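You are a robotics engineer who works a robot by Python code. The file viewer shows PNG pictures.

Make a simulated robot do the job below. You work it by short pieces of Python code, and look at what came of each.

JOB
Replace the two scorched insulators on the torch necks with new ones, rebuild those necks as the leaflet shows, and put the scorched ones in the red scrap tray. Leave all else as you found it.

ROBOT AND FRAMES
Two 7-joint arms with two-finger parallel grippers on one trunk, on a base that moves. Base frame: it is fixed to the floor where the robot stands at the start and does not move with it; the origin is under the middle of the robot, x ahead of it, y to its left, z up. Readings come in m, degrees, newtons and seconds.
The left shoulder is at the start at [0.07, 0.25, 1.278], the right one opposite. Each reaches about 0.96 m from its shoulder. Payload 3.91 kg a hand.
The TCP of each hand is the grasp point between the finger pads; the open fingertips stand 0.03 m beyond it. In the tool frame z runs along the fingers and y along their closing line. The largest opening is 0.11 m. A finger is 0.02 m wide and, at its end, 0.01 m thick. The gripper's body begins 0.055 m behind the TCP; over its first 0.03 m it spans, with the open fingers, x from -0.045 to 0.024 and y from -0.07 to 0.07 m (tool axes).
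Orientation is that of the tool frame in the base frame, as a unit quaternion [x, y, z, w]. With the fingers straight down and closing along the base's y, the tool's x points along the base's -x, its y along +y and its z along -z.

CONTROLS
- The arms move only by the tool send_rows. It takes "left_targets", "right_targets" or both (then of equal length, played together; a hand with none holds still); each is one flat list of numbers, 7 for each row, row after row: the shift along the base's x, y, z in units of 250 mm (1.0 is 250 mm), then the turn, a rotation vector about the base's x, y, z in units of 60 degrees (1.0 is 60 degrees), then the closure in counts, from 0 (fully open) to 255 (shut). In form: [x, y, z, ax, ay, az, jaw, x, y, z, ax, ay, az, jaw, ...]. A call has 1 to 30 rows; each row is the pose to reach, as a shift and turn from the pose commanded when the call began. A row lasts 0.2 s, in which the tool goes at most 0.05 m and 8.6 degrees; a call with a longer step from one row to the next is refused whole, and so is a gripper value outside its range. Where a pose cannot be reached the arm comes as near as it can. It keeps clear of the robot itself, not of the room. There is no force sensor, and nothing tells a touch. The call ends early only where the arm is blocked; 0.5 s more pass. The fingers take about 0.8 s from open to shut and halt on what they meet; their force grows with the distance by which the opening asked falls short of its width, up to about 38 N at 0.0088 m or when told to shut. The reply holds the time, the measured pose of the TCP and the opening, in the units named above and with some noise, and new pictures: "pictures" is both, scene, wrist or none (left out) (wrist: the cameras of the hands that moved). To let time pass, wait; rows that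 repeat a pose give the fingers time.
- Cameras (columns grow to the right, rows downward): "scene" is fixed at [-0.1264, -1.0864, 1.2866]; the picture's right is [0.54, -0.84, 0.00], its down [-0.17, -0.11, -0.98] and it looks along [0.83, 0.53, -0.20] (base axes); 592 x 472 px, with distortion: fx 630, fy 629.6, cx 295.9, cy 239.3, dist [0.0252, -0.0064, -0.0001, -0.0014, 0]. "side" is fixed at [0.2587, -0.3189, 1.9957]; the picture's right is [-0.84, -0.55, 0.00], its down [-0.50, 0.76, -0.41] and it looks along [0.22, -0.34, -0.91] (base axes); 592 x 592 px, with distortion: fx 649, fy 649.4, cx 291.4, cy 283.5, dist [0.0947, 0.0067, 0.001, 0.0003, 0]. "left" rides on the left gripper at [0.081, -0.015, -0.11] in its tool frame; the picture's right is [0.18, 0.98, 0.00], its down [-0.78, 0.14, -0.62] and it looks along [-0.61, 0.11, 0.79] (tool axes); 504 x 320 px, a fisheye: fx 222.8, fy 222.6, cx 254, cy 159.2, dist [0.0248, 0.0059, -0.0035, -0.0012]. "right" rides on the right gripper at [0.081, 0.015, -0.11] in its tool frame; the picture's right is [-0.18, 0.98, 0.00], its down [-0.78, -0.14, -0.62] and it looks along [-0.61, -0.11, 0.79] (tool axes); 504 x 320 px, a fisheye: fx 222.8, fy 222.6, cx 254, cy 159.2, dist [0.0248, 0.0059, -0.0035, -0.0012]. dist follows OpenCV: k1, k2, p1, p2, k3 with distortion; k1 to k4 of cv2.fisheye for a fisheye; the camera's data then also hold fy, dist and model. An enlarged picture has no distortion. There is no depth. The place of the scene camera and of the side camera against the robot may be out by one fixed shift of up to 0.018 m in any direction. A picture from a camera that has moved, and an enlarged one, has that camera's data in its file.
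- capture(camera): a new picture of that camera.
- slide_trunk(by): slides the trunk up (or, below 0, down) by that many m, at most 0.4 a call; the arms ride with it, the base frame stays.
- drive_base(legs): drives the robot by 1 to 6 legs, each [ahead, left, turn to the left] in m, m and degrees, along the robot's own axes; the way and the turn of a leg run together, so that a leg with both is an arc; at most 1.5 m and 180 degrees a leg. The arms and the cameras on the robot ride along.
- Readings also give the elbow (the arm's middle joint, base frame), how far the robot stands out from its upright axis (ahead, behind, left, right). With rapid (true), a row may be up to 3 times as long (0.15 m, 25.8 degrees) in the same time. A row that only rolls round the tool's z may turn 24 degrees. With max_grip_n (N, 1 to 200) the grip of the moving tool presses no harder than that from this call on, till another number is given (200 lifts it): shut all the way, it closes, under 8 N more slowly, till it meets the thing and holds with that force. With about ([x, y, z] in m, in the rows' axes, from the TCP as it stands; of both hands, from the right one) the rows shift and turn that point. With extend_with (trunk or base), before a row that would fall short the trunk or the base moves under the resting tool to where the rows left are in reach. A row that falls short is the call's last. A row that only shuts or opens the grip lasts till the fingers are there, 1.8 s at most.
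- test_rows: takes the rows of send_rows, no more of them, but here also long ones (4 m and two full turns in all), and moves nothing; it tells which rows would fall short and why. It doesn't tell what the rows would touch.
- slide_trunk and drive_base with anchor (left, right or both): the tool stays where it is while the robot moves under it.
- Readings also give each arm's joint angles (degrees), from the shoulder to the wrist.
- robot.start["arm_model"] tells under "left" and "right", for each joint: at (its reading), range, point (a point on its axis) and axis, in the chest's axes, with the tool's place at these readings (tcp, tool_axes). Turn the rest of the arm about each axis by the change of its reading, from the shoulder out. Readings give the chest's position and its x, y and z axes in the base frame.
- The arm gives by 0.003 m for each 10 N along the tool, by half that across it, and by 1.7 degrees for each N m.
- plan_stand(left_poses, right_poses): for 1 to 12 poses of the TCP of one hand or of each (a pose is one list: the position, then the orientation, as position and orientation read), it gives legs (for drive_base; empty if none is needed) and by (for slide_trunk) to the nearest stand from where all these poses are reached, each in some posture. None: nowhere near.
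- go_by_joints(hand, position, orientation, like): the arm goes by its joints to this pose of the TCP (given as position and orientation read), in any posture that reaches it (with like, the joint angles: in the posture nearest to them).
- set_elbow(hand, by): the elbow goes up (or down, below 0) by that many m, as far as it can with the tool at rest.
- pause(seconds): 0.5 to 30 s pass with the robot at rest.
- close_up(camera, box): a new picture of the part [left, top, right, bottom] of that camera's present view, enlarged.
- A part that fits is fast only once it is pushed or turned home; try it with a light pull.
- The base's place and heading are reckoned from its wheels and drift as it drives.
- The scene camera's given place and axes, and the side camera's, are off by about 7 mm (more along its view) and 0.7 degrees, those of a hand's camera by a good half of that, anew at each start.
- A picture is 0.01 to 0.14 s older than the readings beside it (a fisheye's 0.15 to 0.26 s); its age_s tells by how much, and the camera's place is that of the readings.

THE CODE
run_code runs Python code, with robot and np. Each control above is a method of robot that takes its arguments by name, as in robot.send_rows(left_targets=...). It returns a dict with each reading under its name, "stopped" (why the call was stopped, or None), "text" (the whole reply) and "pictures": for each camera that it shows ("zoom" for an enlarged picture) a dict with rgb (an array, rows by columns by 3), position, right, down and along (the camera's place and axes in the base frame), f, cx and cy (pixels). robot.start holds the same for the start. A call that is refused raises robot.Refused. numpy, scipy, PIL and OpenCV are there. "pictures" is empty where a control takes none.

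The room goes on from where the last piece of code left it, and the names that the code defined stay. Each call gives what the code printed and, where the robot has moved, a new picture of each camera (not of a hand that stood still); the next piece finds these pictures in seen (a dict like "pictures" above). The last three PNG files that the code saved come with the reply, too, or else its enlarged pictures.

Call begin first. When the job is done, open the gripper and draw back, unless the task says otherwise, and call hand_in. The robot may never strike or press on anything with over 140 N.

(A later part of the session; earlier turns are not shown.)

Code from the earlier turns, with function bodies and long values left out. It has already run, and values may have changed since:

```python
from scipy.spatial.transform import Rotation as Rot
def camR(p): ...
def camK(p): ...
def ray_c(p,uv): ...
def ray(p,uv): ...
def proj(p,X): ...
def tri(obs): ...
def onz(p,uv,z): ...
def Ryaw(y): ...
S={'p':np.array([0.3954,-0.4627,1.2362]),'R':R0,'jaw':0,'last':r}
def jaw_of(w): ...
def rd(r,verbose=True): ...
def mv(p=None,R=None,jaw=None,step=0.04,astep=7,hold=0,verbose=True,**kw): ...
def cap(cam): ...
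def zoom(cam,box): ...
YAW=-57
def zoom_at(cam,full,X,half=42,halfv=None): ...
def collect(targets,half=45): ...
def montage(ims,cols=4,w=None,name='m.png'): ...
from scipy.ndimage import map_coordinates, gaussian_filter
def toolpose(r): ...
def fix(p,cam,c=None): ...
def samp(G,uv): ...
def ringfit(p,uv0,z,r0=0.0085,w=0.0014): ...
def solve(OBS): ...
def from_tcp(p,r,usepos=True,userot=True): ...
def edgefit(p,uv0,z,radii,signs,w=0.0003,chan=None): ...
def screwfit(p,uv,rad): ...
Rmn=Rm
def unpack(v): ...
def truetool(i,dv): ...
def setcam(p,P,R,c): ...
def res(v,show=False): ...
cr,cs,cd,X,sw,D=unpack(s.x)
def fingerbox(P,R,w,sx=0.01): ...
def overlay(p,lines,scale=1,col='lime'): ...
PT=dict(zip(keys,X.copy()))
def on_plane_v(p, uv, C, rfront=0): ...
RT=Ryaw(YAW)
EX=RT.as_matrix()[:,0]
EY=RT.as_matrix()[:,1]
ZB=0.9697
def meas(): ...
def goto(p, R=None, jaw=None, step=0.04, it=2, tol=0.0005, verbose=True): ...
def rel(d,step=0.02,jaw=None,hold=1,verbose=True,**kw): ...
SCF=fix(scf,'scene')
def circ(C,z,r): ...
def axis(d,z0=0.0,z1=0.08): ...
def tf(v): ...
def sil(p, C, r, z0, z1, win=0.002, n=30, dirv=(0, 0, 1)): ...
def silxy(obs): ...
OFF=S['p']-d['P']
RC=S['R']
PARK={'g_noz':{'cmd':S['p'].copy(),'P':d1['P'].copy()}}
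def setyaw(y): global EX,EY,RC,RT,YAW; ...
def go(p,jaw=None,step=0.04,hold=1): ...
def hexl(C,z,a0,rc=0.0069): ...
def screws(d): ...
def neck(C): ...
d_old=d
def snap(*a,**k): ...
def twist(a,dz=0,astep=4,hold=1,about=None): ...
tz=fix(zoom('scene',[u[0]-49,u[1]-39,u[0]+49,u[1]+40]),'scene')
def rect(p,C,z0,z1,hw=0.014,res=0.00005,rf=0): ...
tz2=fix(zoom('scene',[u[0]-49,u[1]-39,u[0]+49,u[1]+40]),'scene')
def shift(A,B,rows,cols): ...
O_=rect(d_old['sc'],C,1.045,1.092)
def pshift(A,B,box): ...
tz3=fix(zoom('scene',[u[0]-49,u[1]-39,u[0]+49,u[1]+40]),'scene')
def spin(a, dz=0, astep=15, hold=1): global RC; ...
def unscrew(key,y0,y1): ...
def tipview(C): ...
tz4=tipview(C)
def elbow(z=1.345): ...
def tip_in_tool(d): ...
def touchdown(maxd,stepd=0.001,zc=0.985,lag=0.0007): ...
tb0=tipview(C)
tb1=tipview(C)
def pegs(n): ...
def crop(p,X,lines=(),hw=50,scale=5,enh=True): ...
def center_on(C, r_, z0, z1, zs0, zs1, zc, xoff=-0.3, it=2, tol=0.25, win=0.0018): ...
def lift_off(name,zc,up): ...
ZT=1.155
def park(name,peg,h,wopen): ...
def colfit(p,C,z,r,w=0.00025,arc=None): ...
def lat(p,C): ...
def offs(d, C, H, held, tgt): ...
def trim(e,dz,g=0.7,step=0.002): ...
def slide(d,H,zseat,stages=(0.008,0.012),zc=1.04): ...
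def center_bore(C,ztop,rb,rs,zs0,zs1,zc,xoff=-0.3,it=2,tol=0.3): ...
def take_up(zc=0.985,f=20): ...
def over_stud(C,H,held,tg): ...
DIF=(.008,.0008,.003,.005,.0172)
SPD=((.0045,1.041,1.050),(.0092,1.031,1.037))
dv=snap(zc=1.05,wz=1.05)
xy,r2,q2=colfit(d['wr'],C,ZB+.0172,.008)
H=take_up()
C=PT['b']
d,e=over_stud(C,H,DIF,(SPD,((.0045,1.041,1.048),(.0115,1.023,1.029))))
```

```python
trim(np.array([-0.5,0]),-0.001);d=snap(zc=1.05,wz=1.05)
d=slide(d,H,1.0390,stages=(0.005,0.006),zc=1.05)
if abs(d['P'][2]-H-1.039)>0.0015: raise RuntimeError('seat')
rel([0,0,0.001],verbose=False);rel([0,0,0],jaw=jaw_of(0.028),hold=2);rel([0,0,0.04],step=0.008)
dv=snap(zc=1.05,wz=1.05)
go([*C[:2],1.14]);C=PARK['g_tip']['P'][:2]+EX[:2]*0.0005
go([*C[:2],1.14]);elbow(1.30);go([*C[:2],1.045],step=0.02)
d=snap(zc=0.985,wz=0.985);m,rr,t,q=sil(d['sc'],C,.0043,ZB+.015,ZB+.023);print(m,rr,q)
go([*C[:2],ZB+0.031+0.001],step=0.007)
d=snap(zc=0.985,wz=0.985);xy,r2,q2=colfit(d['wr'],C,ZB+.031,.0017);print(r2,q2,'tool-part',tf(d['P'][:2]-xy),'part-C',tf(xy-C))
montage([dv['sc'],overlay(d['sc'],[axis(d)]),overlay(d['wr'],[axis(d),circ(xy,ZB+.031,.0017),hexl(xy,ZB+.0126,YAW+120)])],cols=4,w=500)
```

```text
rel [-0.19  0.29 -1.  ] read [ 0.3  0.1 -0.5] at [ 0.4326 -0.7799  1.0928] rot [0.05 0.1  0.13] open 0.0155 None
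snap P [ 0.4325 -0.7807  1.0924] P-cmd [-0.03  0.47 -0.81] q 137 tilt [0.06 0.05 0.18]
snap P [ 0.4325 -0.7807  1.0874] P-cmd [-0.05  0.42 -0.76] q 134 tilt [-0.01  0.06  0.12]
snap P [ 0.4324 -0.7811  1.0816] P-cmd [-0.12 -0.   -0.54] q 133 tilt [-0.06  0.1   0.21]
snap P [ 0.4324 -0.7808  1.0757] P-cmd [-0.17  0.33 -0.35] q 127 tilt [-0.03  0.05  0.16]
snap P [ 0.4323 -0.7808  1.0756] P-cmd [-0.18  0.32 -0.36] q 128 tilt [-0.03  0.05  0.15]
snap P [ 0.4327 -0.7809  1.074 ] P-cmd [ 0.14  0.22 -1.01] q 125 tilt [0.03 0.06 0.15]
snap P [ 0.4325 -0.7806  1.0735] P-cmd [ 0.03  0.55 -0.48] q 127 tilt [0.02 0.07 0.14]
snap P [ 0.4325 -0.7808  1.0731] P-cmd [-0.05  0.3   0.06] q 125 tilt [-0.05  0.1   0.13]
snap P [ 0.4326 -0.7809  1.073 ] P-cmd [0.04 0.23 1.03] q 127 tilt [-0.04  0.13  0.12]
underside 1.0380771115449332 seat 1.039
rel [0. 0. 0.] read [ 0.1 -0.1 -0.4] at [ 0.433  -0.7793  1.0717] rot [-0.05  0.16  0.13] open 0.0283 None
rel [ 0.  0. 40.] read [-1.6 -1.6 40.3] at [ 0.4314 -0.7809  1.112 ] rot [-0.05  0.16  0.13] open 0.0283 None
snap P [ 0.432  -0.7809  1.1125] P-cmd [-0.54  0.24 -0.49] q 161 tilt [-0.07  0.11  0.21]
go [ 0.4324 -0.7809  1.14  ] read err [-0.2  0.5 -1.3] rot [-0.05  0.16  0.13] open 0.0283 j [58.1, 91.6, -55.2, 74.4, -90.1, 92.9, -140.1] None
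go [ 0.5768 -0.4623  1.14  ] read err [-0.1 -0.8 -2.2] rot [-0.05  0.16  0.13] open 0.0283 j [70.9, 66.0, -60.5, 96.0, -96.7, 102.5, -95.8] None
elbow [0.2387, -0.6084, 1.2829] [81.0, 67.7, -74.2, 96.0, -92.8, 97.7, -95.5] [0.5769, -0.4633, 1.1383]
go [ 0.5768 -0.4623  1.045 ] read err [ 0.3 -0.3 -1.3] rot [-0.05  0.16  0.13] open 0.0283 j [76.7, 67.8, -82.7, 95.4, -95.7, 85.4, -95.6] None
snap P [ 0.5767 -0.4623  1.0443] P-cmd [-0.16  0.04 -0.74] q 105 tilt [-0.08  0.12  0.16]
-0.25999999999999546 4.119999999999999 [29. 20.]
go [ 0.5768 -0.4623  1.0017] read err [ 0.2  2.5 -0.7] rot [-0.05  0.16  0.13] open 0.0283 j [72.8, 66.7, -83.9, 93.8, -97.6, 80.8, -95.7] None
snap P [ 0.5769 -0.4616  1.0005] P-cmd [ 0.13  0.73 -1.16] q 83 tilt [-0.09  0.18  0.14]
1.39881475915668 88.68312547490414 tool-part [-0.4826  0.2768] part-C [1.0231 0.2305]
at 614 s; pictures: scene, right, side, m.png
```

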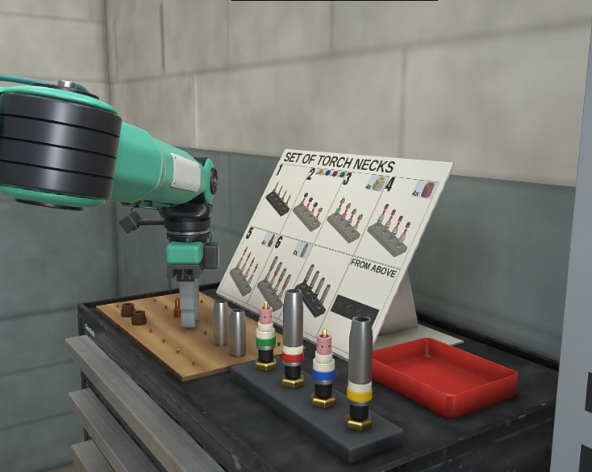

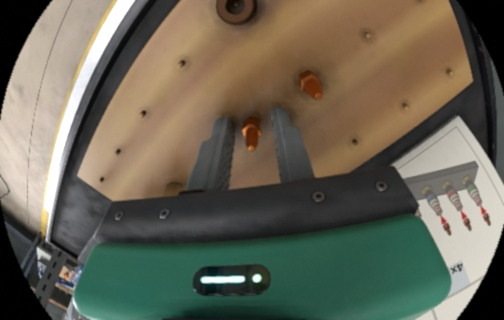

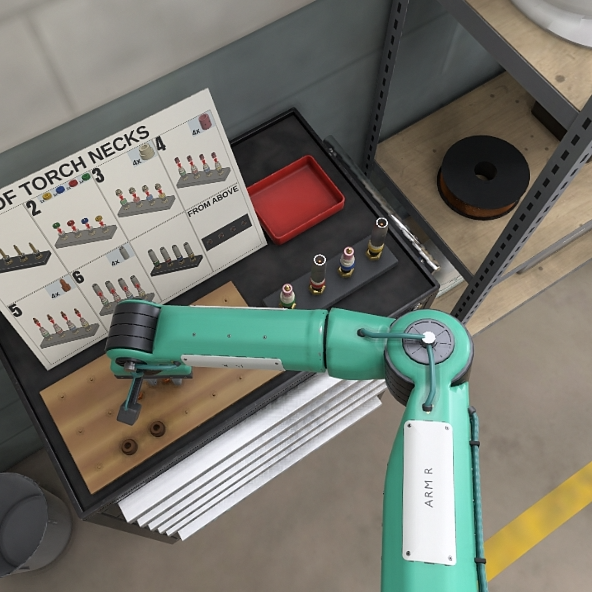

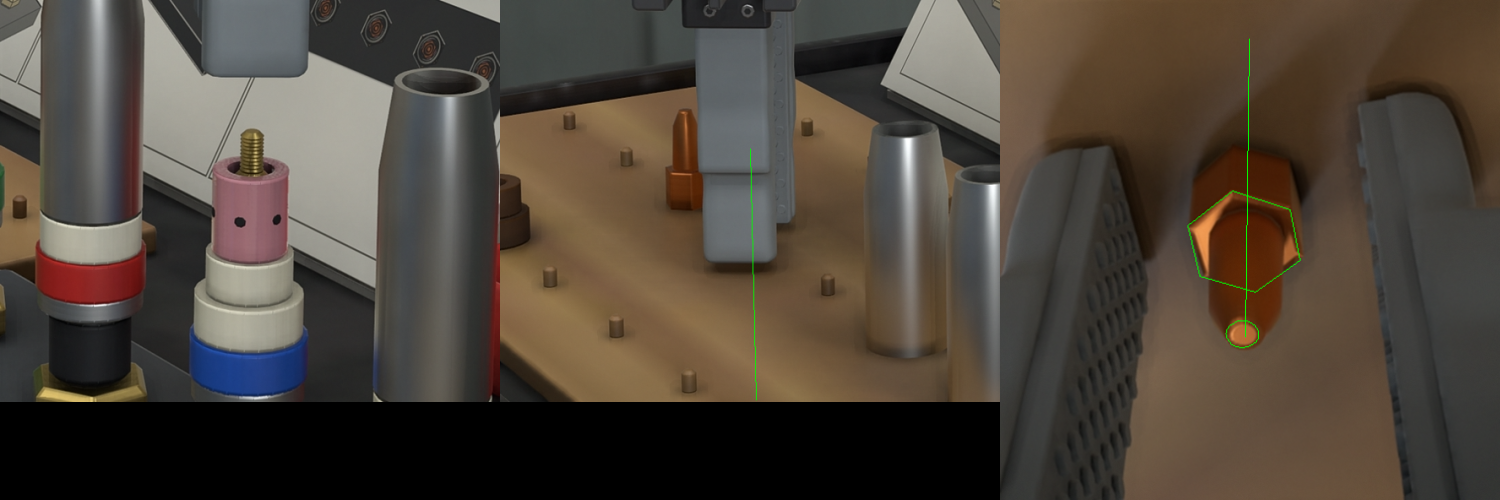

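```python
rel([0,0,0.0005],verbose=False)
H=take_up(f=200);C=PT['g']
go([*C[:2],ZT]);go([*C[:2],1.0652+0.014+H+0.001],step=0.01)
def tipoffs(d,C,H,zst=1.0652):
    zb=d['P'][2]-H;A=d['P']+d['R'][:,2]*(H-0.031)
    xy,r2,q2=colfit(d['wr'],A,zb+.031,.0015)
    st,r3,q3=colfit(d['wr'],C,zst,.0015)
    m,rr,t,q=sil(d['sc'],C,.0024,1.059,1.063,0.0012)
    print(f'  tip face r {r2:.2f} q {q2:.0f} tip-tool',tf(xy-A[:2]),f'stud face r {r3:.2f} q {q3:.0f} stud-C',tf(st-C[:2]),f'scene stud off {m:.2f} r {rr:.2f}','TIP-STUD (hand)',tf(xy-st))
    d['a']=xy;d['b']=st;d['zb']=zb;return tf(xy-st)
d=snap(zc=1.07,wz=1.08);e=tipoffs(d,C,H);dA=d
spin(-88.6,astep=12);S['last']=robot.pause(seconds=0.5);tv=tipview(C);wv=zoom('right',[212,80,296,164])
montage([overlay(dA['wr'],[axis(dA),circ(dA['a'],dA['zb']+.031,.0015),circ(dA['b'],1.0652,.0015),hexl(dA['a'],dA['zb']+.0126,63)],2),rect(tv,C,1.052,1.115,res=0.0000625)],cols=2)
```

```text
rel [0. 0. 0.] read [-0.2 -0.2  0.2] at [ 0.5767 -0.46    1.0015] rot [0.11 0.2  0.13] open 0.0122 None
snap P [ 0.5769 -0.4617  1.0007] P-cmd [ 0.06  0.6  -1.45] q 43 tilt [0.01 0.23 0.15]
hang 0.031045573345965805
rel [ 0.  0. 20.] read [ 0.7 -0.8 20. ] at [ 0.5774 -0.4608  1.0215] rot [0.11 0.2  0.13] open 0.0122 None
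go [ 0.5768 -0.4623  1.155 ] read err [ 3.4  1.4 -0.8] rot [0.11 0.2  0.13] open 0.0122 j [84.2, 67.5, -76.2, 95.7, -91.5, 98.6, -95.3] None
go [ 0.4806 -0.6712  1.155 ] read err [ 1.2  1.5 -2.5] rot [0.11 0.2  0.18] open 0.0122 j [79.9, 87.2, -73.2, 87.5, -90.9, 96.7, -123.0] None
go [ 0.4806 -0.6712  1.1112] read err [-0.5  0.7 -1.3] rot [-0.05  0.16  0.13] open 0.0122 j [75.7, 87.6, -75.4, 87.8, -90.7, 90.2, -123.0] None
snap P [ 0.4803 -0.6711  1.1102] P-cmd [-0.27  0.1  -1.06] q 145 tilt [-0.07  0.13  0.14]
  tip face r 1.29 q 88 tip-tool [0.6518 0.0921] stud face r 1.18 q 133 stud-C [0.6879 0.2302] scene stud off -0.20 r 2.32 TIP-STUD (hand) [ 0.1945 -0.3133]
spin to -145.6 rot [-0.29 -0.21  0.04] at [ 0.4801 -0.6703  1.1104] open 0.0122 j7 -34.2
at 625 s; pictures: scene, right, side
```

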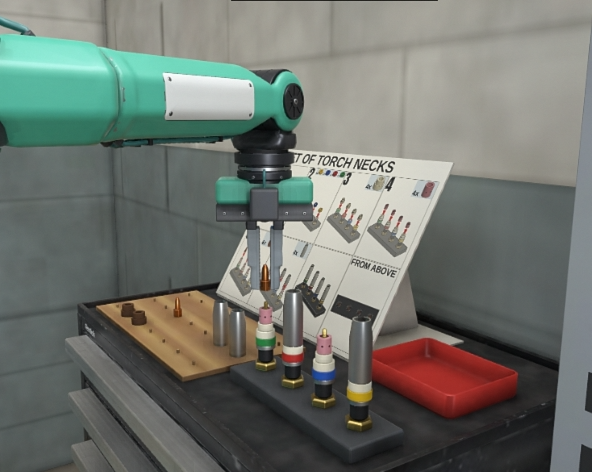

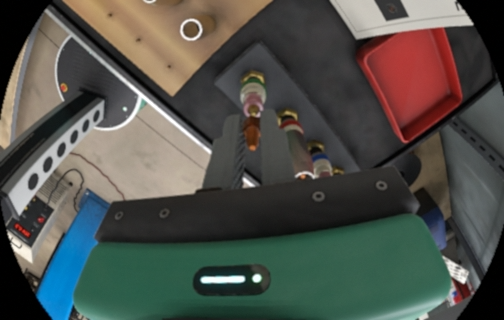

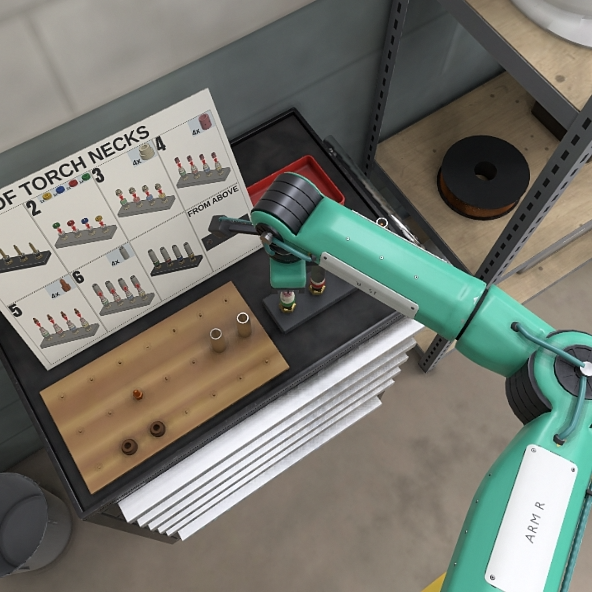

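View /workdir/runs/start0/m.png

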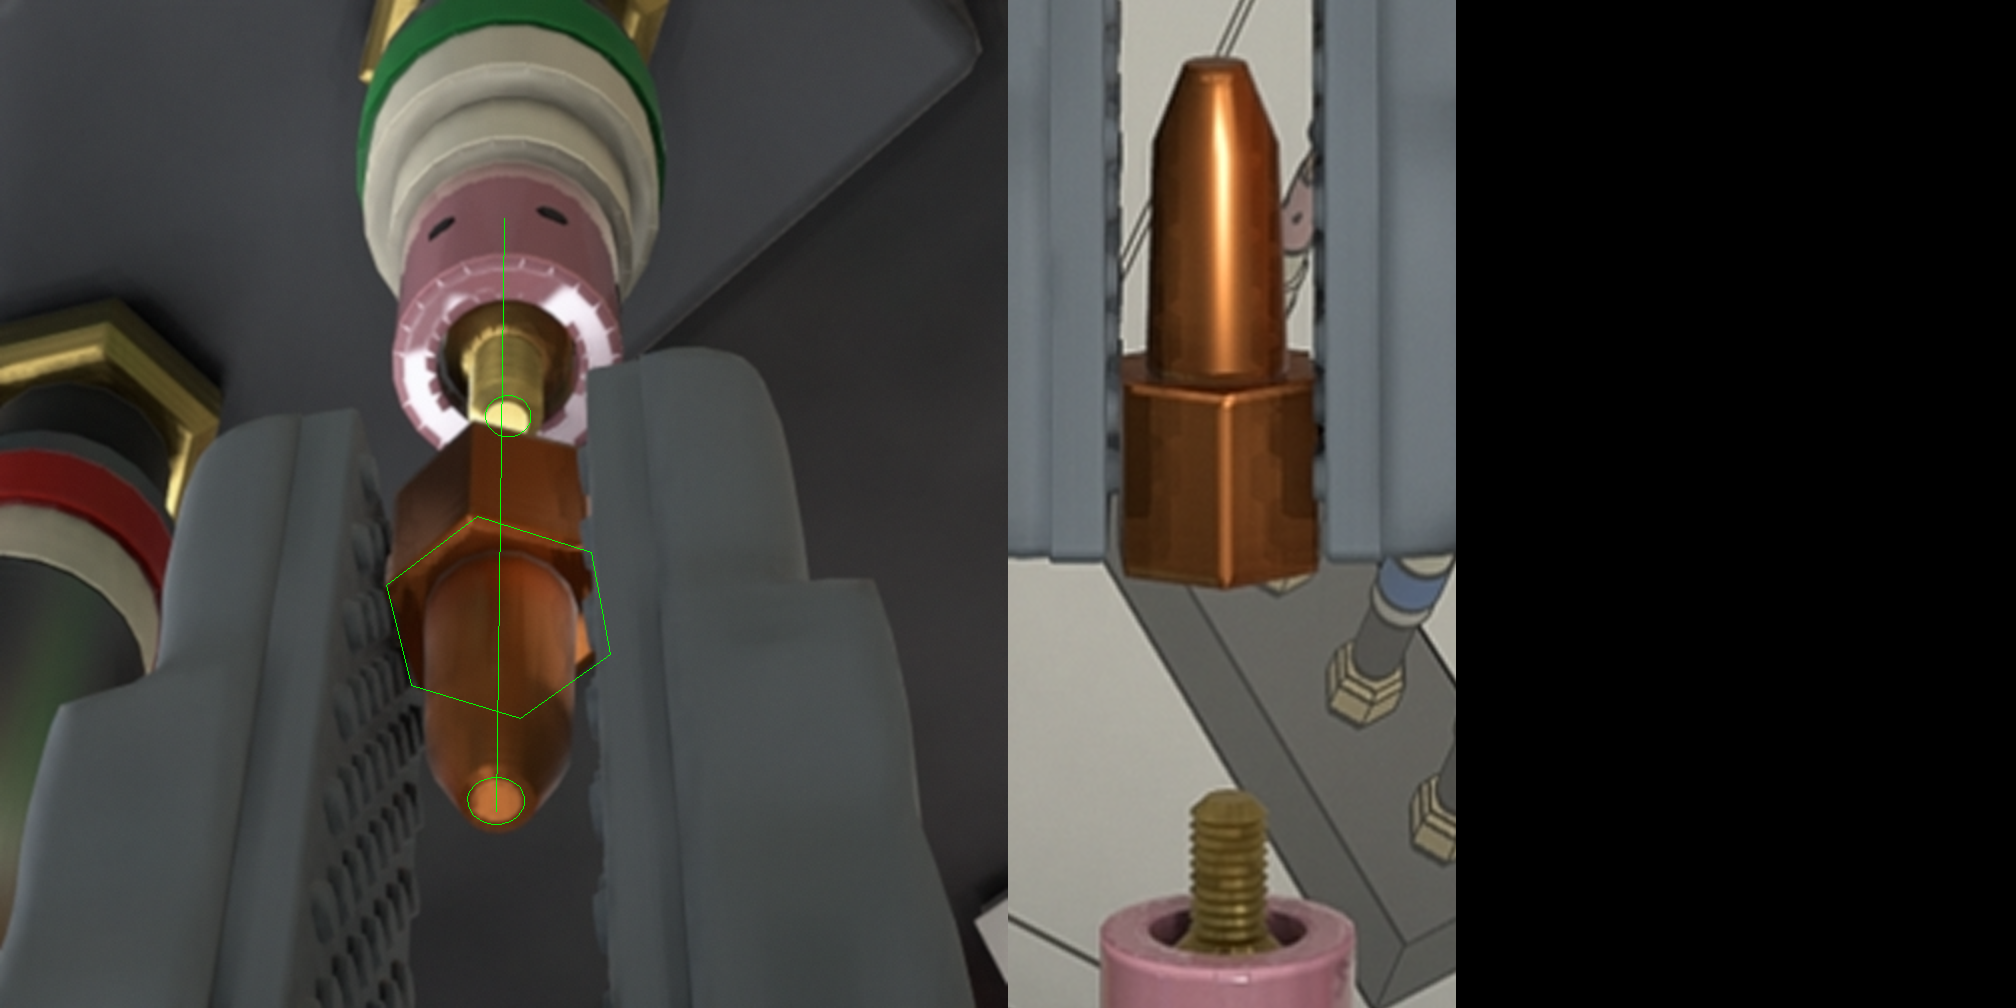

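```python
def tiptop(p,C,zguess):
    z1=zguess+0.004;im=rect(p,C,zguess-0.016,z1,hw=0.008).astype(float);im=gaussian_filter(im,(1,1,0))
    s=(im[...,0]-im[...,2])/(im.sum(2)/3+10)
    body=s[220:360].mean(0);idx=np.where(body>0.5*np.median(body[130:190]))[0];idx=idx[(idx>40)&(idx<280)];xc=(idx.min()+idx.max())/2
    col=s[:,int(xc)-15:int(xc)+16].mean(1);ref=np.median(col[100:140]);k=150
    thr=0.35*ref+0.05
    while k>0 and col[k]>thr:k-=1
    return z1-k*0.00005-0.00055,(xc*0.05-8),(idx.max()-idx.min())*.05
def tipsnap(C,zg,stud=True):
    tv=tipview2(C,zg-0.02);zt,lt,wd=tiptop(tv,C,zg)
    P,Q=meas();full=cap('right');R=camR(full)@Rmn.T;R=Rot.from_matrix([R,Q.as_matrix()]).mean().as_matrix();P=S['p']-OFF;P[2]=zt+ZTOOL
    wr=setcam(zoom('right',[212,74,296,158]),P,R,cr);xy,r2,q2=colfit(wr,P,zt,.0014)
    d={'sc':tv,'wr':wr,'P':P,'R':R,'zt':zt,'a':xy,'lt':lt}
    A=xy+R[:2,2]*0.031
    df,r4,q4=colfit(wr,C,1.0304,.0115,arc=lambda c:c[:,:2]@EX[:2]>0.1);d['df']=df
    txt=f'top z {zt:.4f} under {zt-.031:.4f} scene lateral {lt:.2f} (w {wd:.1f}); face r {r2:.2f} q {q2:.0f} tip-tool {tf(xy-P[:2])}; flange r {r4:.2f} q {q4:.0f} tip-flange {tf(A-df)}'
    if stud:
        st,r3,q3=colfit(wr,C,1.0652,.0014);d['b']=st;txt+=f'; stud r {r3:.2f} q {q3:.0f} tip-stud {tf(A-st)}';d['e']=tf(A-st)
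    d['ef']=tf(A-df);print(txt);return d
def tipview2(C,z):
    S['last']=robot.pause(seconds=0.5);u=proj(SCF,[*C[:2],z])[0];return fix(zoom('scene',[u[0]-49,u[1]-39,u[0]+49,u[1]+40]),'scene')
ZTOOL=-0.0005
print('check on old pictures',tiptop(tb0,PT['b'],1.087),tiptop(tb1,PT['b'],1.087),tiptop(tz,C,1.087),tiptop(tz2,C,1.087),tiptop(tz3,C,1.088),tiptop(tz4,C,1.09))
print('stud lateral',sil(tv,C,.0024,1.059,1.063,0.0012))
d=tipsnap(C,1.111)
montage([overlay(d['wr'],[circ(d['a'],d['zt'],.0014),circ(d['b'],1.0652,.0014),circ(d['df'],1.0304,.0115)])],cols=2)
```

```text
check on old pictures (1.0870499999999998, np.float64(-0.024999999999999467), np.float64(7.95)) (1.08765, np.float64(-0.024999999999999467), np.float64(7.95)) (1.0872, np.float64(-0.1999999999999993), np.float64(7.9)) (1.0875, np.float64(-0.1999999999999993), np.float64(7.9)) (1.08805, np.float64(-0.1999999999999993), np.float64(7.9)) (1.09, np.float64(-0.1999999999999993), np.float64(7.9))
stud lateral (np.float64(-0.25999999999999746), np.float64(2.2599999999999993), array([ 0.5751, -0.8181,  0.    ]), array([71., 52.]))
top z 1.1107 under 1.0797 scene lateral -0.97 (w 8.0); face r 1.15 q 55 tip-tool [0.0778 0.7006]; flange r 11.56 q 32 tip-flange [ 2.3432 -0.0115]; stud r 1.48 q 100 tip-stud [-0.6355 -0.3101]
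at 626 s; pictures: scene, side, m.png
```

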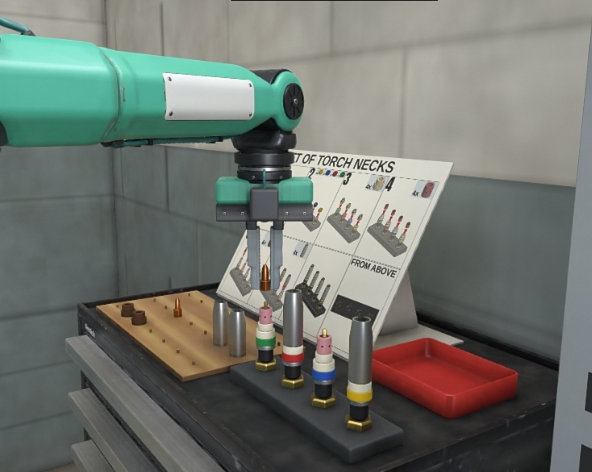

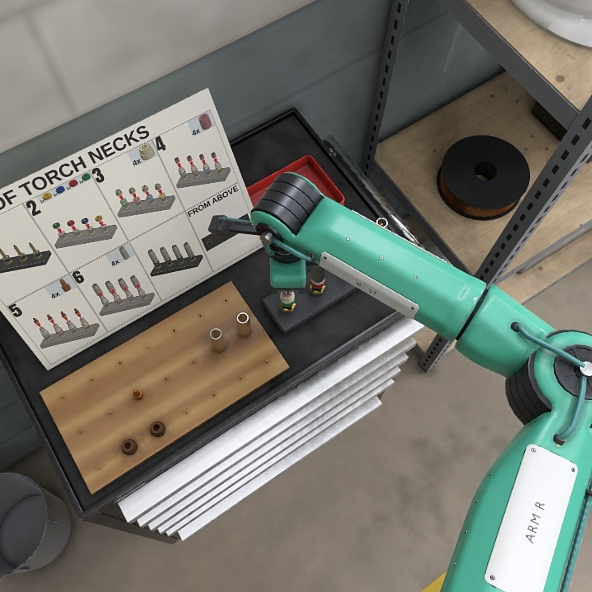

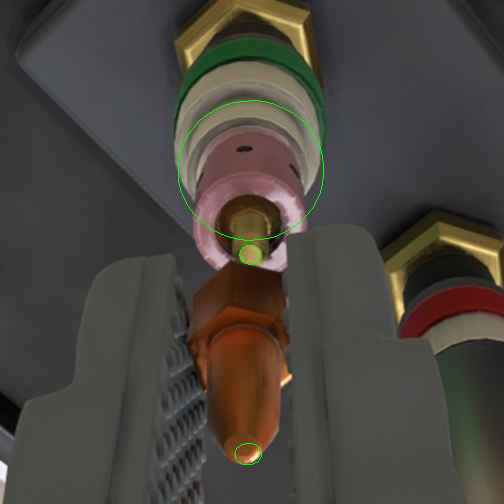

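```python
def tipz(C,zg,l0):
    tv=tipview2(C,zg-0.02);zt,lt,wd=tiptop(tv,C,zg);print(f'top z {zt:.5f} (over seat {1e3*(zt-1.08705):.2f}) lateral {lt-l0:.2f} w {wd:.1f} top-cmd {1e3*(zt-(S["p"][2]-OFF[2])):.2f}');return tv,zt,lt-l0
rel(np.r_[(-EX*0.0002+EY*0.0007)[:2],-0.008],step=0.002);tv,zt,lt=tipz(C,1.103,-0.2)
rel(np.r_[(-EY*lt*0.7/1e3)[:2],1.0975-zt],step=0.0015);tv,zt,lt=tipz(C,1.0975,-0.2)
montage([rect(tv,C,1.052,1.102,res=0.0000625),zoom('right',[212,74,296,158])],cols=2)
```

```text
rel [ 0.23 -0.69 -8.  ] read [ 0.   0.5 -9.2] at [ 0.4803 -0.6697  1.1012] rot [-0.29 -0.21  0.15] open 0.0122 None
top z 1.10190 (over seat 14.85) lateral 0.13 w 7.9 top-cmd -1.35
rel [-0.05  0.07 -4.4 ] read [ 1.1 -0.4 -4.9] at [ 0.4816 -0.6712  1.0969] rot [-0.29 -0.21  0.15] open 0.0122 None
top z 1.09820 (over seat 11.15) lateral 0.10 w 7.9 top-cmd -0.65
at 629 s; pictures: scene, right, side, m.png
```

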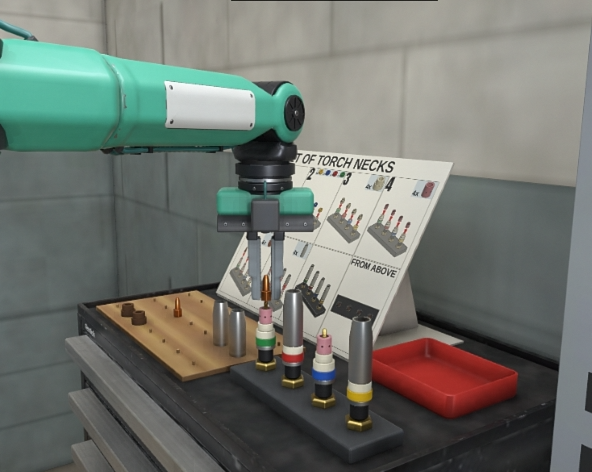

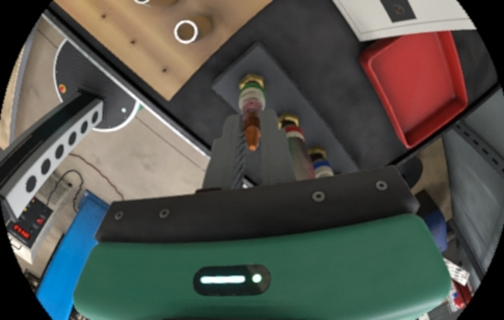

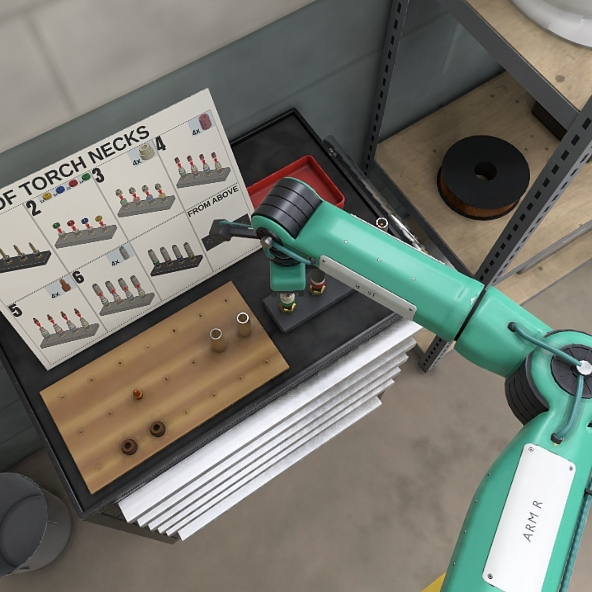

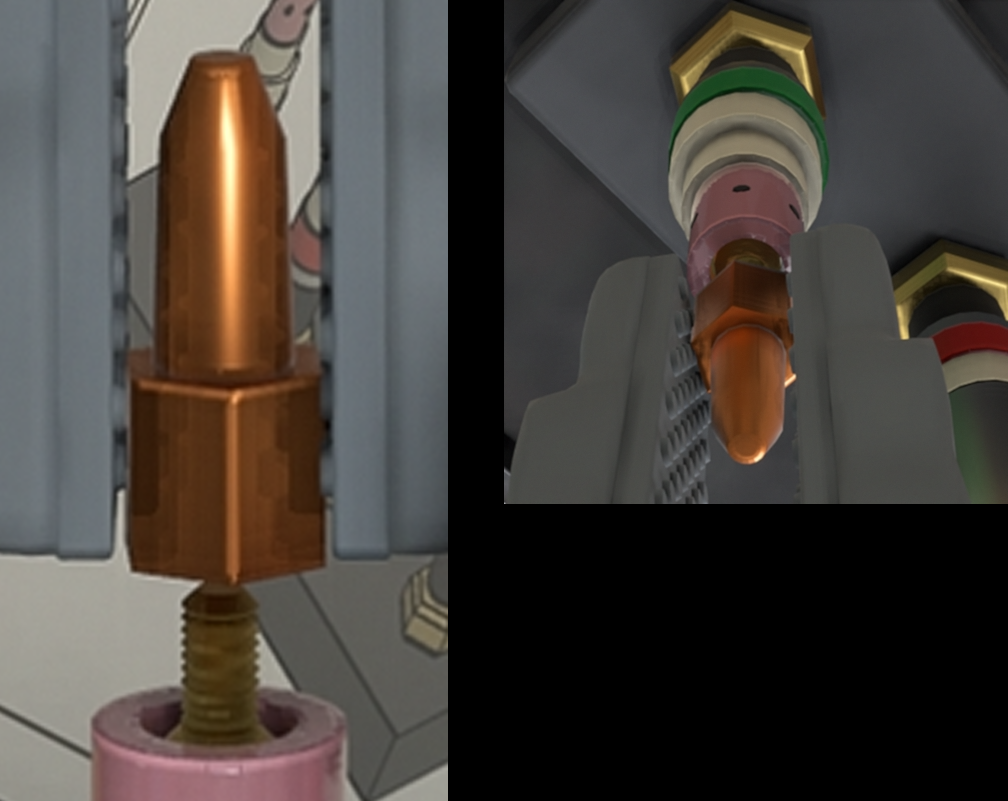

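```python
rel(-EY*0.0003,verbose=False)
def tipdown(C,zt,l0,lag=0.0013,zmin=1.088):
    base=zt-S['p'][2]
    while zt>zmin:
        rel([0,0,-0.0012],verbose=False);tv,zt,lt=tipz(C,zt-0.001,l0)
        if zt-S['p'][2]-base>lag:break
    return tv,zt
tv,zt=tipdown(C,zt,-0.2)
montage([rect(tv,C,1.052,1.102,res=0.0000625),zoom('right',[212,74,296,158])],cols=2)
```

```text
top z 1.09750 (over seat 10.45) lateral -0.27 w 8.0 top-cmd -0.15
top z 1.09605 (over seat 9.00) lateral -0.68 w 8.0 top-cmd -0.40
top z 1.09435 (over seat 7.30) lateral -0.47 w 7.9 top-cmd -0.90
top z 1.09320 (over seat 6.15) lateral -0.35 w 7.9 top-cmd -0.85
top z 1.09200 (over seat 4.95) lateral -0.22 w 7.9 top-cmd -0.85
top z 1.09150 (over seat 4.45) lateral 0.08 w 8.0 top-cmd -0.15
top z 1.09015 (over seat 3.10) lateral -0.07 w 7.9 top-cmd -0.30
top z 1.09020 (over seat 3.15) lateral -0.05 w 7.9 top-cmd 0.95
at 639 s; pictures: scene, right, side, m.png
```

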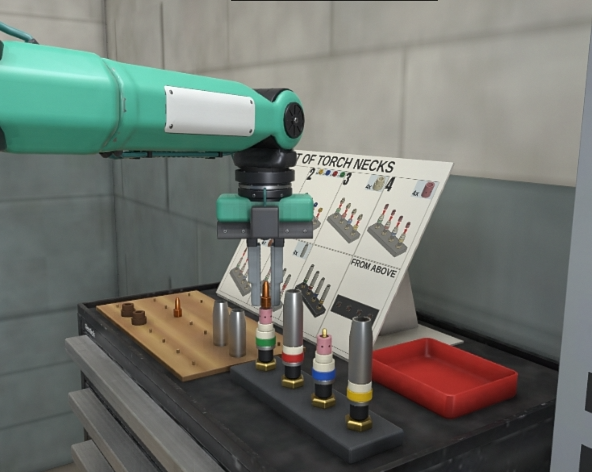

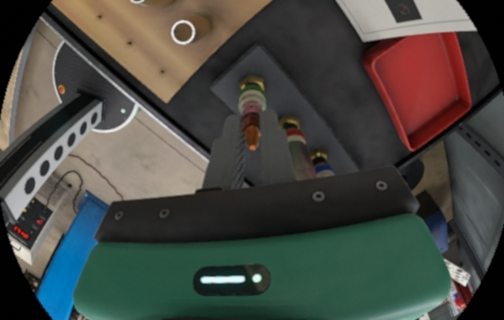

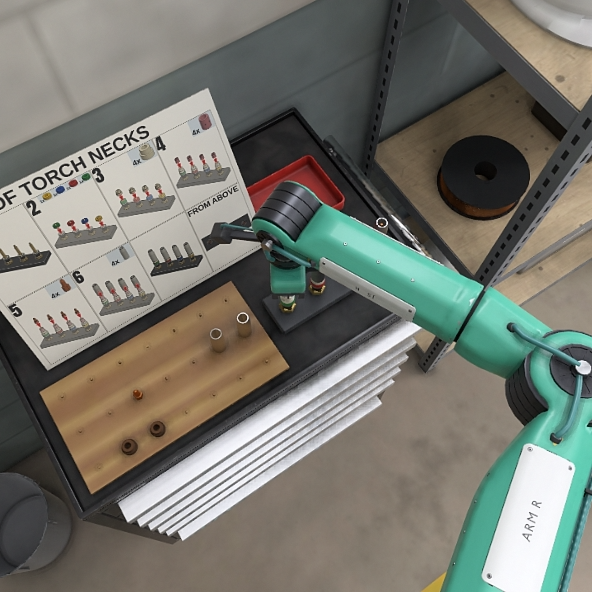

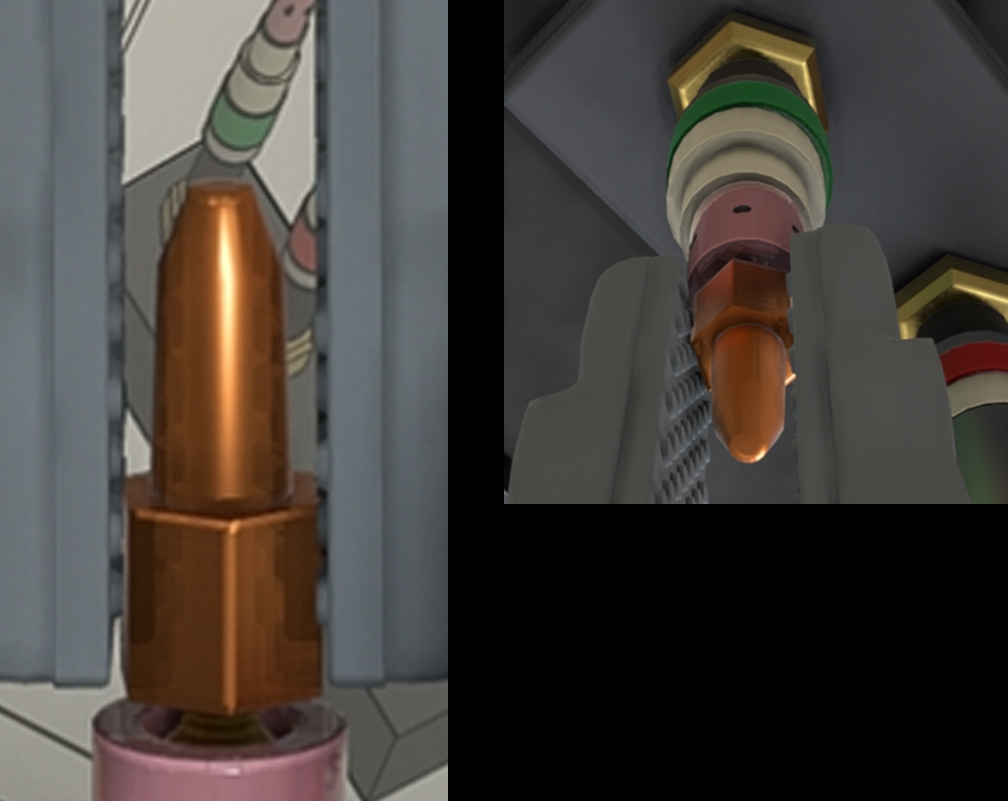

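```python
def spin_about(a,off,dz=0,astep=8):
    global RC
    parts=int(np.ceil(abs(a)/100))
    for k in range(parts):
        aa=a/parts;m=int(np.ceil(abs(aa)/astep));rows=[];ax=-S['R'].as_matrix()[:,2];o=S['R'].as_matrix()@np.r_[off,0]
        for i in range(1,m+1+(1 if k==parts-1 else 0)):
            f=min(1,i/m);dp=o-Rot.from_rotvec(ax*aa*f,degrees=True).apply(o)+[0,0,dz/parts*f];rows+=[*(dp/0.25),*(ax*aa*f/60),S['jaw']]
        r=robot.send_rows(right_targets=[float(x) for x in rows]);S['last']=r
        if r['stopped']: print(r['text']);raise RuntimeError('stopped')
        S['p']=S['p']+dp;S['R']=Rot.from_rotvec(ax*aa,degrees=True)*S['R'];setyaw(YAW+aa);RC=S['R'];P,Q=meas()
        print('spin to',round(YAW,1),'rot',(Q*RT.inv()).as_rotvec(degrees=True).round(2),'at',P,'open',r['right_opening'],'j7',r['right_joint angles'][6])
    return r
P_start=S['p'].copy();cen=S['p']+EX*0.0007
spin_about(-180,np.array([0.0007,0]),dz=-0.0004)
tv,zt,lt=tipz(C,1.0898,-0.2)
rel([0,0,0.004],step=0.001,hold=2)
tv2,zt2,lt=tipz(C,1.0905,-0.2)
rel([0,0,-0.0027],step=0.001)
montage([rect(tv,C,1.052,1.102,res=0.0000625),rect(tv2,C,1.052,1.102,res=0.0000625)],cols=2,w=350)
```

```text
spin to -235.6 rot [-0.31 -0.1   0.16] at [ 0.4805 -0.6718  1.0888] open 0.0121 j7 55.6
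spin to -325.6 rot [-0.14  0.08  0.62] at [ 0.4802 -0.6717  1.0885] open 0.0121 j7 145.3
top z 1.08970 (over seat 2.65) lateral -0.02 w 7.9 top-cmd 0.86
rel [0. 0. 4.] read [0. 0. 0.] at [ 0.4802 -0.6717  1.0885] rot [-0.29  0.15  0.51] open 0.0121 None
top z 1.08980 (over seat 2.75) lateral -0.05 w 7.8 top-cmd -3.04
rel [ 0.   0.  -2.7] read [0. 0. 0.] at [ 0.4802 -0.6717  1.0885] rot [-0.29  0.15  0.4 ] open 0.0121 None
at 647 s; pictures: scene, right, side, m.png
```

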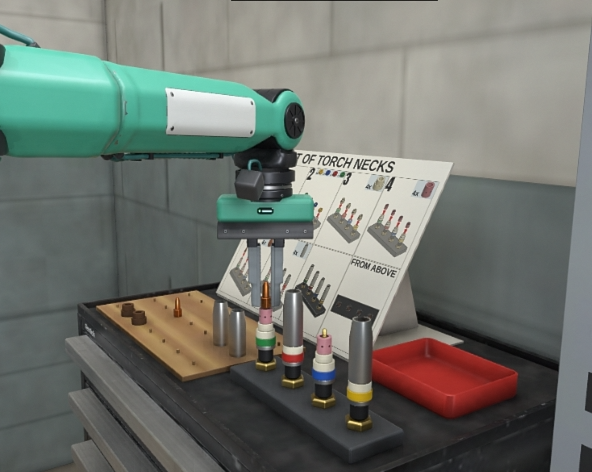

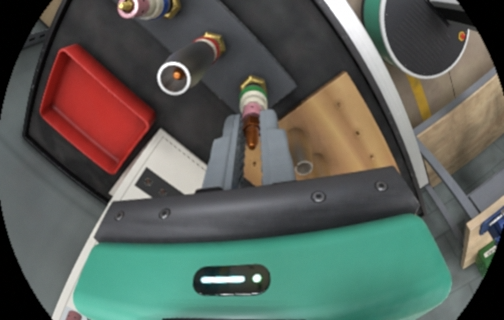

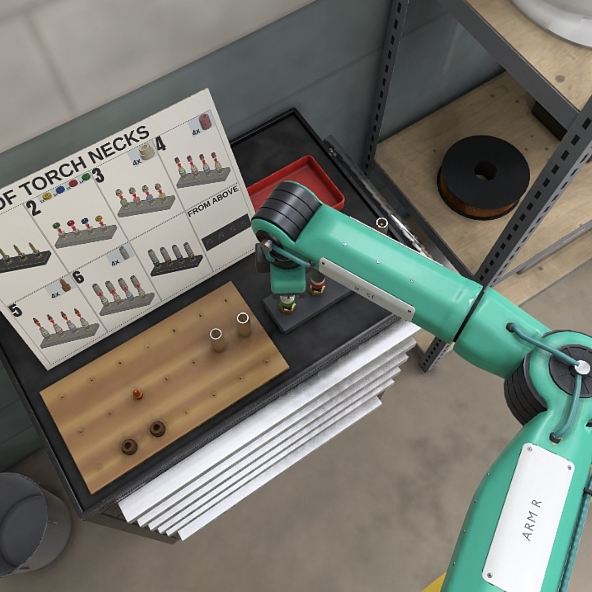

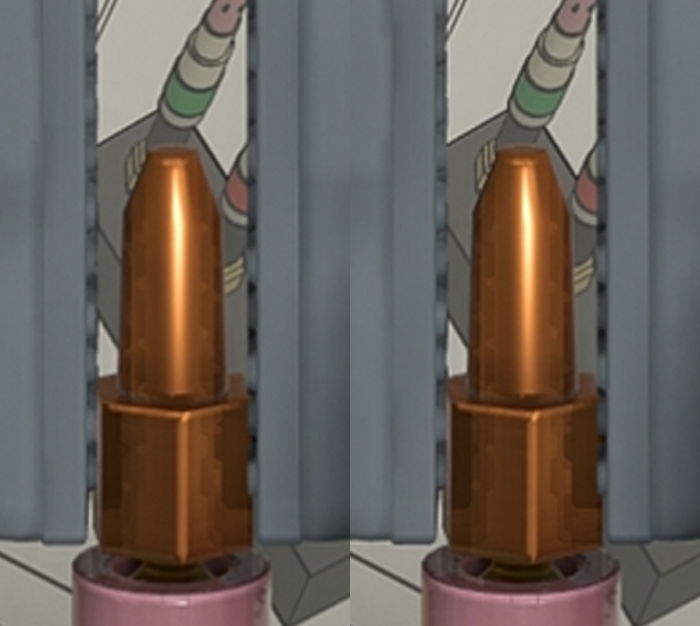

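```python
def screw(C,y0,y1,l0,cen=None,zg=1.089):
    if S['jaw']==255: rel([0,0,0],jaw=jaw_of(0.026),hold=1,verbose=False)
    if cen is not None: rel(np.r_[cen[:2]-S['p'][:2],0],verbose=False)
    spin(y0-YAW,astep=22)
    rel([0,0,0],jaw=255,hold=3,verbose=False)
    rel([0,0,-0.0006],verbose=False)
    spin(y1-y0,dz=0.0008*(y1-y0)/360,astep=12)
    rel([0,0,0.0006],verbose=False)
    return tipz(C,zg,l0)
for k in range(3):
    tv,zt,lt=screw(C,-25.6,-325.6,-0.2,cen if k==0 else None,zg=zt)
montage([rect(tv,C,1.045,1.095,res=0.0000625)],cols=2,w=350)
```

```text
spin to -25.6 rot [-0.22  0.05  0.42] at [ 0.4817 -0.6718  1.0886] open 0.0261 j7 -154.7
spin to -325.6 rot [-0.21  0.29  0.15] at [ 0.4812 -0.6718  1.0889] open 0.0124 j7 145.6
top z 1.08905 (over seat 2.00) lateral 0.00 w 7.8 top-cmd -0.43
spin to -25.6 rot [0.03 0.11 0.42] at [ 0.4807 -0.6705  1.0872] open 0.0264 j7 -154.7
spin to -325.6 rot [-0.03  0.11  0.29] at [ 0.4813 -0.6718  1.0878] open 0.0129 j7 145.3
top z 1.08835 (over seat 1.30) lateral -0.02 w 7.9 top-cmd -0.46
spin to -25.6 rot [ 0.11 -0.03  0.53] at [ 0.4818 -0.6706  1.0886] open 0.0257 j7 -154.8
spin to -325.6 rot [-0.35  0.37 -0.21] at [ 0.4806 -0.6712  1.0875] open 0.0119 j7 145.8
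top z 1.08780 (over seat 0.75) lateral -0.05 w 7.8 top-cmd -0.34
at 687 s; pictures: scene, side, m.png
```

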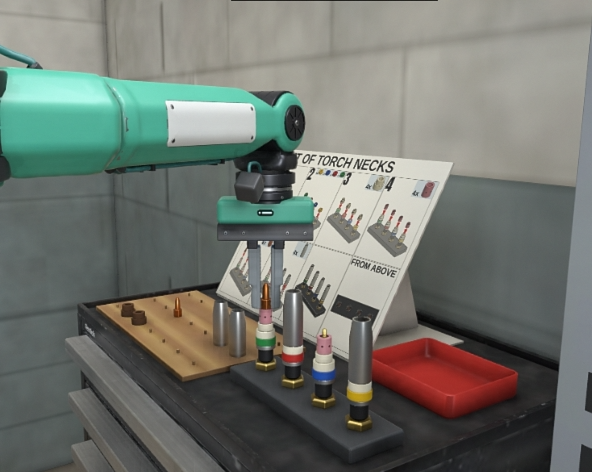

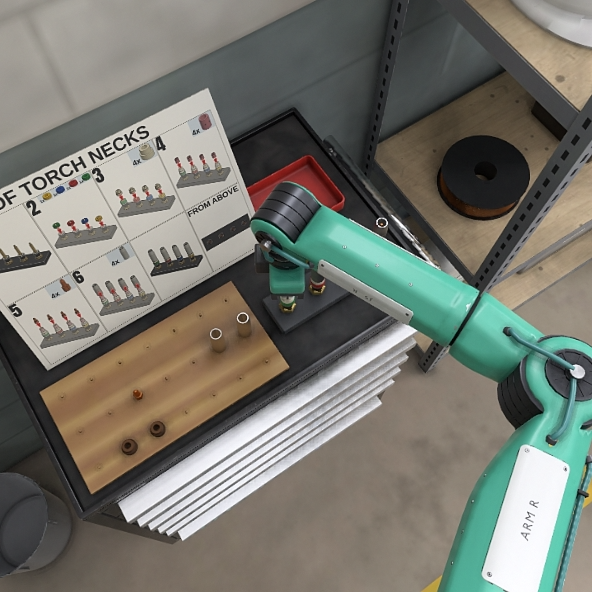

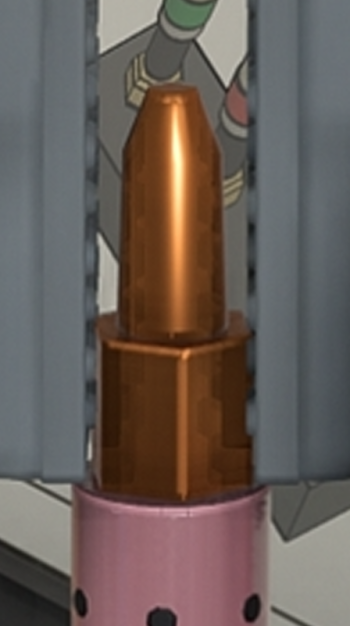

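```python
tv,zt,lt=screw(C,-85.6,-325.6,-0.2,None,zg=zt)
rel([0,0,0],jaw=jaw_of(0.026),hold=1,verbose=False);spin(240,astep=22)
rel([0,0,0],jaw=255,hold=3)
def snug(n,a=10,first=None):
    w0=S['last']['right_opening'];E=[]
    for k in range(n):
        r=spin(-a,astep=3,dz=-0.0008*a/360);_,Q=meas();E.append((Q*RT.inv()).as_rotvec(degrees=True)[2])
        if r['right_opening']>w0+0.0005 or E[-1]>0.95: print('resists');return True
    return False
res_=snug(6)
tv,zt,lt=tipz(C,zt,-0.2)
montage([rect(tv,C,1.045,1.092),rect(tb0,PT['b'],1.045,1.092)],cols=2,w=350)
```

```text
spin to -85.6 rot [0.08 0.08 0.38] at [ 0.4796 -0.6711  1.0886] open 0.026 j7 -94.8
spin to -325.6 rot [-0.11 -0.03  0.15] at [ 0.4807 -0.6717  1.0873] open 0.012 j7 145.4
top z 1.08735 (over seat 0.30) lateral -0.02 w 7.9 top-cmd -0.26
spin to -85.6 rot [-0.33  0.15  0.38] at [ 0.4804 -0.6697  1.0854] open 0.026 j7 -94.8
rel [0. 0. 0.] read [ 0.3 -0.6  1.3] at [ 0.4807 -0.6703  1.0867] rot [-0.1  0.4 -0.1] open 0.0127 None
spin to -95.6 rot [-0.15  0.33  0.41] at [ 0.4808 -0.6703  1.0867] open 0.0127 j7 -84.9
spin to -105.6 rot [0.11 0.23 0.33] at [ 0.4808 -0.6704  1.0866] open 0.0126 j7 -74.9
spin to -115.6 rot [0.04 0.16 0.28] at [ 0.4809 -0.6705  1.0866] open 0.0126 j7 -64.9
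spin to -125.6 rot [-0.52  0.25  0.47] at [ 0.481  -0.6703  1.0865] open 0.0124 j7 -54.7
spin to -135.6 rot [-0.09  0.21  0.52] at [ 0.4815 -0.6703  1.0858] open 0.0121 j7 -44.7
spin to -145.6 rot [-0.32  0.26  0.4 ] at [ 0.4817 -0.6705  1.0858] open 0.0121 j7 -34.7
top z 1.08730 (over seat 0.25) lateral -0.05 w 7.9 top-cmd -0.18
at 712 s; pictures: scene, right, side, m.png
```

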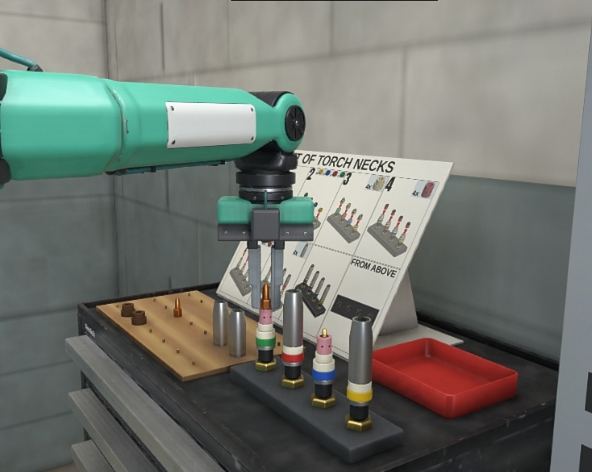

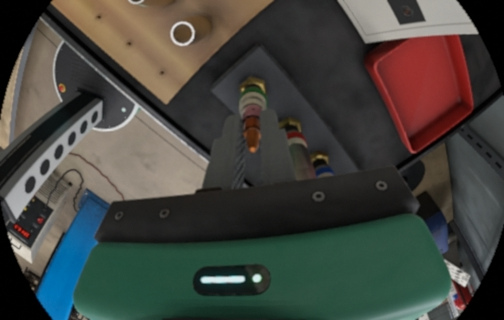

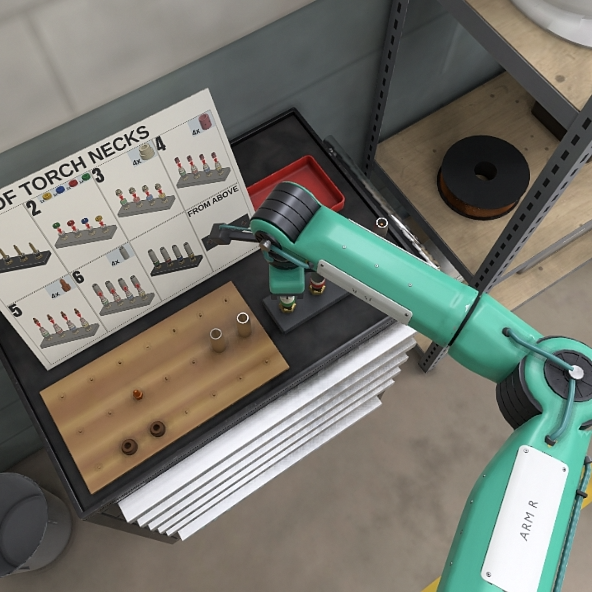

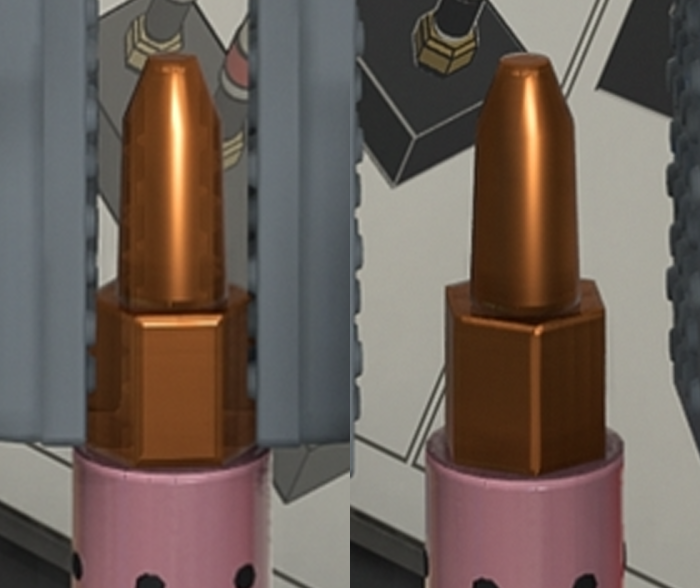

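```python
rel([0,0,0],jaw=jaw_of(0.026),hold=2)
tv,zt,lt=tipz(C,zt,-0.2)
A_=rect(tz,C,1.045,1.092);B_=rect(tv,C,1.045,1.092)
print('vs tz (0.15 over seat): top',shift(A_,B_,(80,150),(240,320)),'diff',shift(A_,B_,(762,800),(200,360)))
print('vs initial: diff',shift(O_,B_,(762,800),(200,360)))
montage([rect(d_old['sc'],C,1.018,1.092,res=0.00008),rect(tz,C,1.018,1.092,res=0.00008),rect(tv,C,1.018,1.092,res=0.00008)],cols=3)
```

```text
rel [0. 0. 0.] read [-0.6  0.  -0.5] at [ 0.4811 -0.6705  1.0853] rot [0.12 0.4  0.29] open 0.0259 None
top z 1.08725 (over seat 0.20) lateral -0.05 w 7.9 top-cmd -0.23
vs tz (0.15 over seat): top (np.float64(0.0), np.float64(0.05), 0.983) diff (np.float64(-0.2), np.float64(0.1), 0.955)
vs initial: diff (np.float64(-0.1), np.float64(0.2), 0.946)
at 714 s; pictures: scene, right, side, m.png
```

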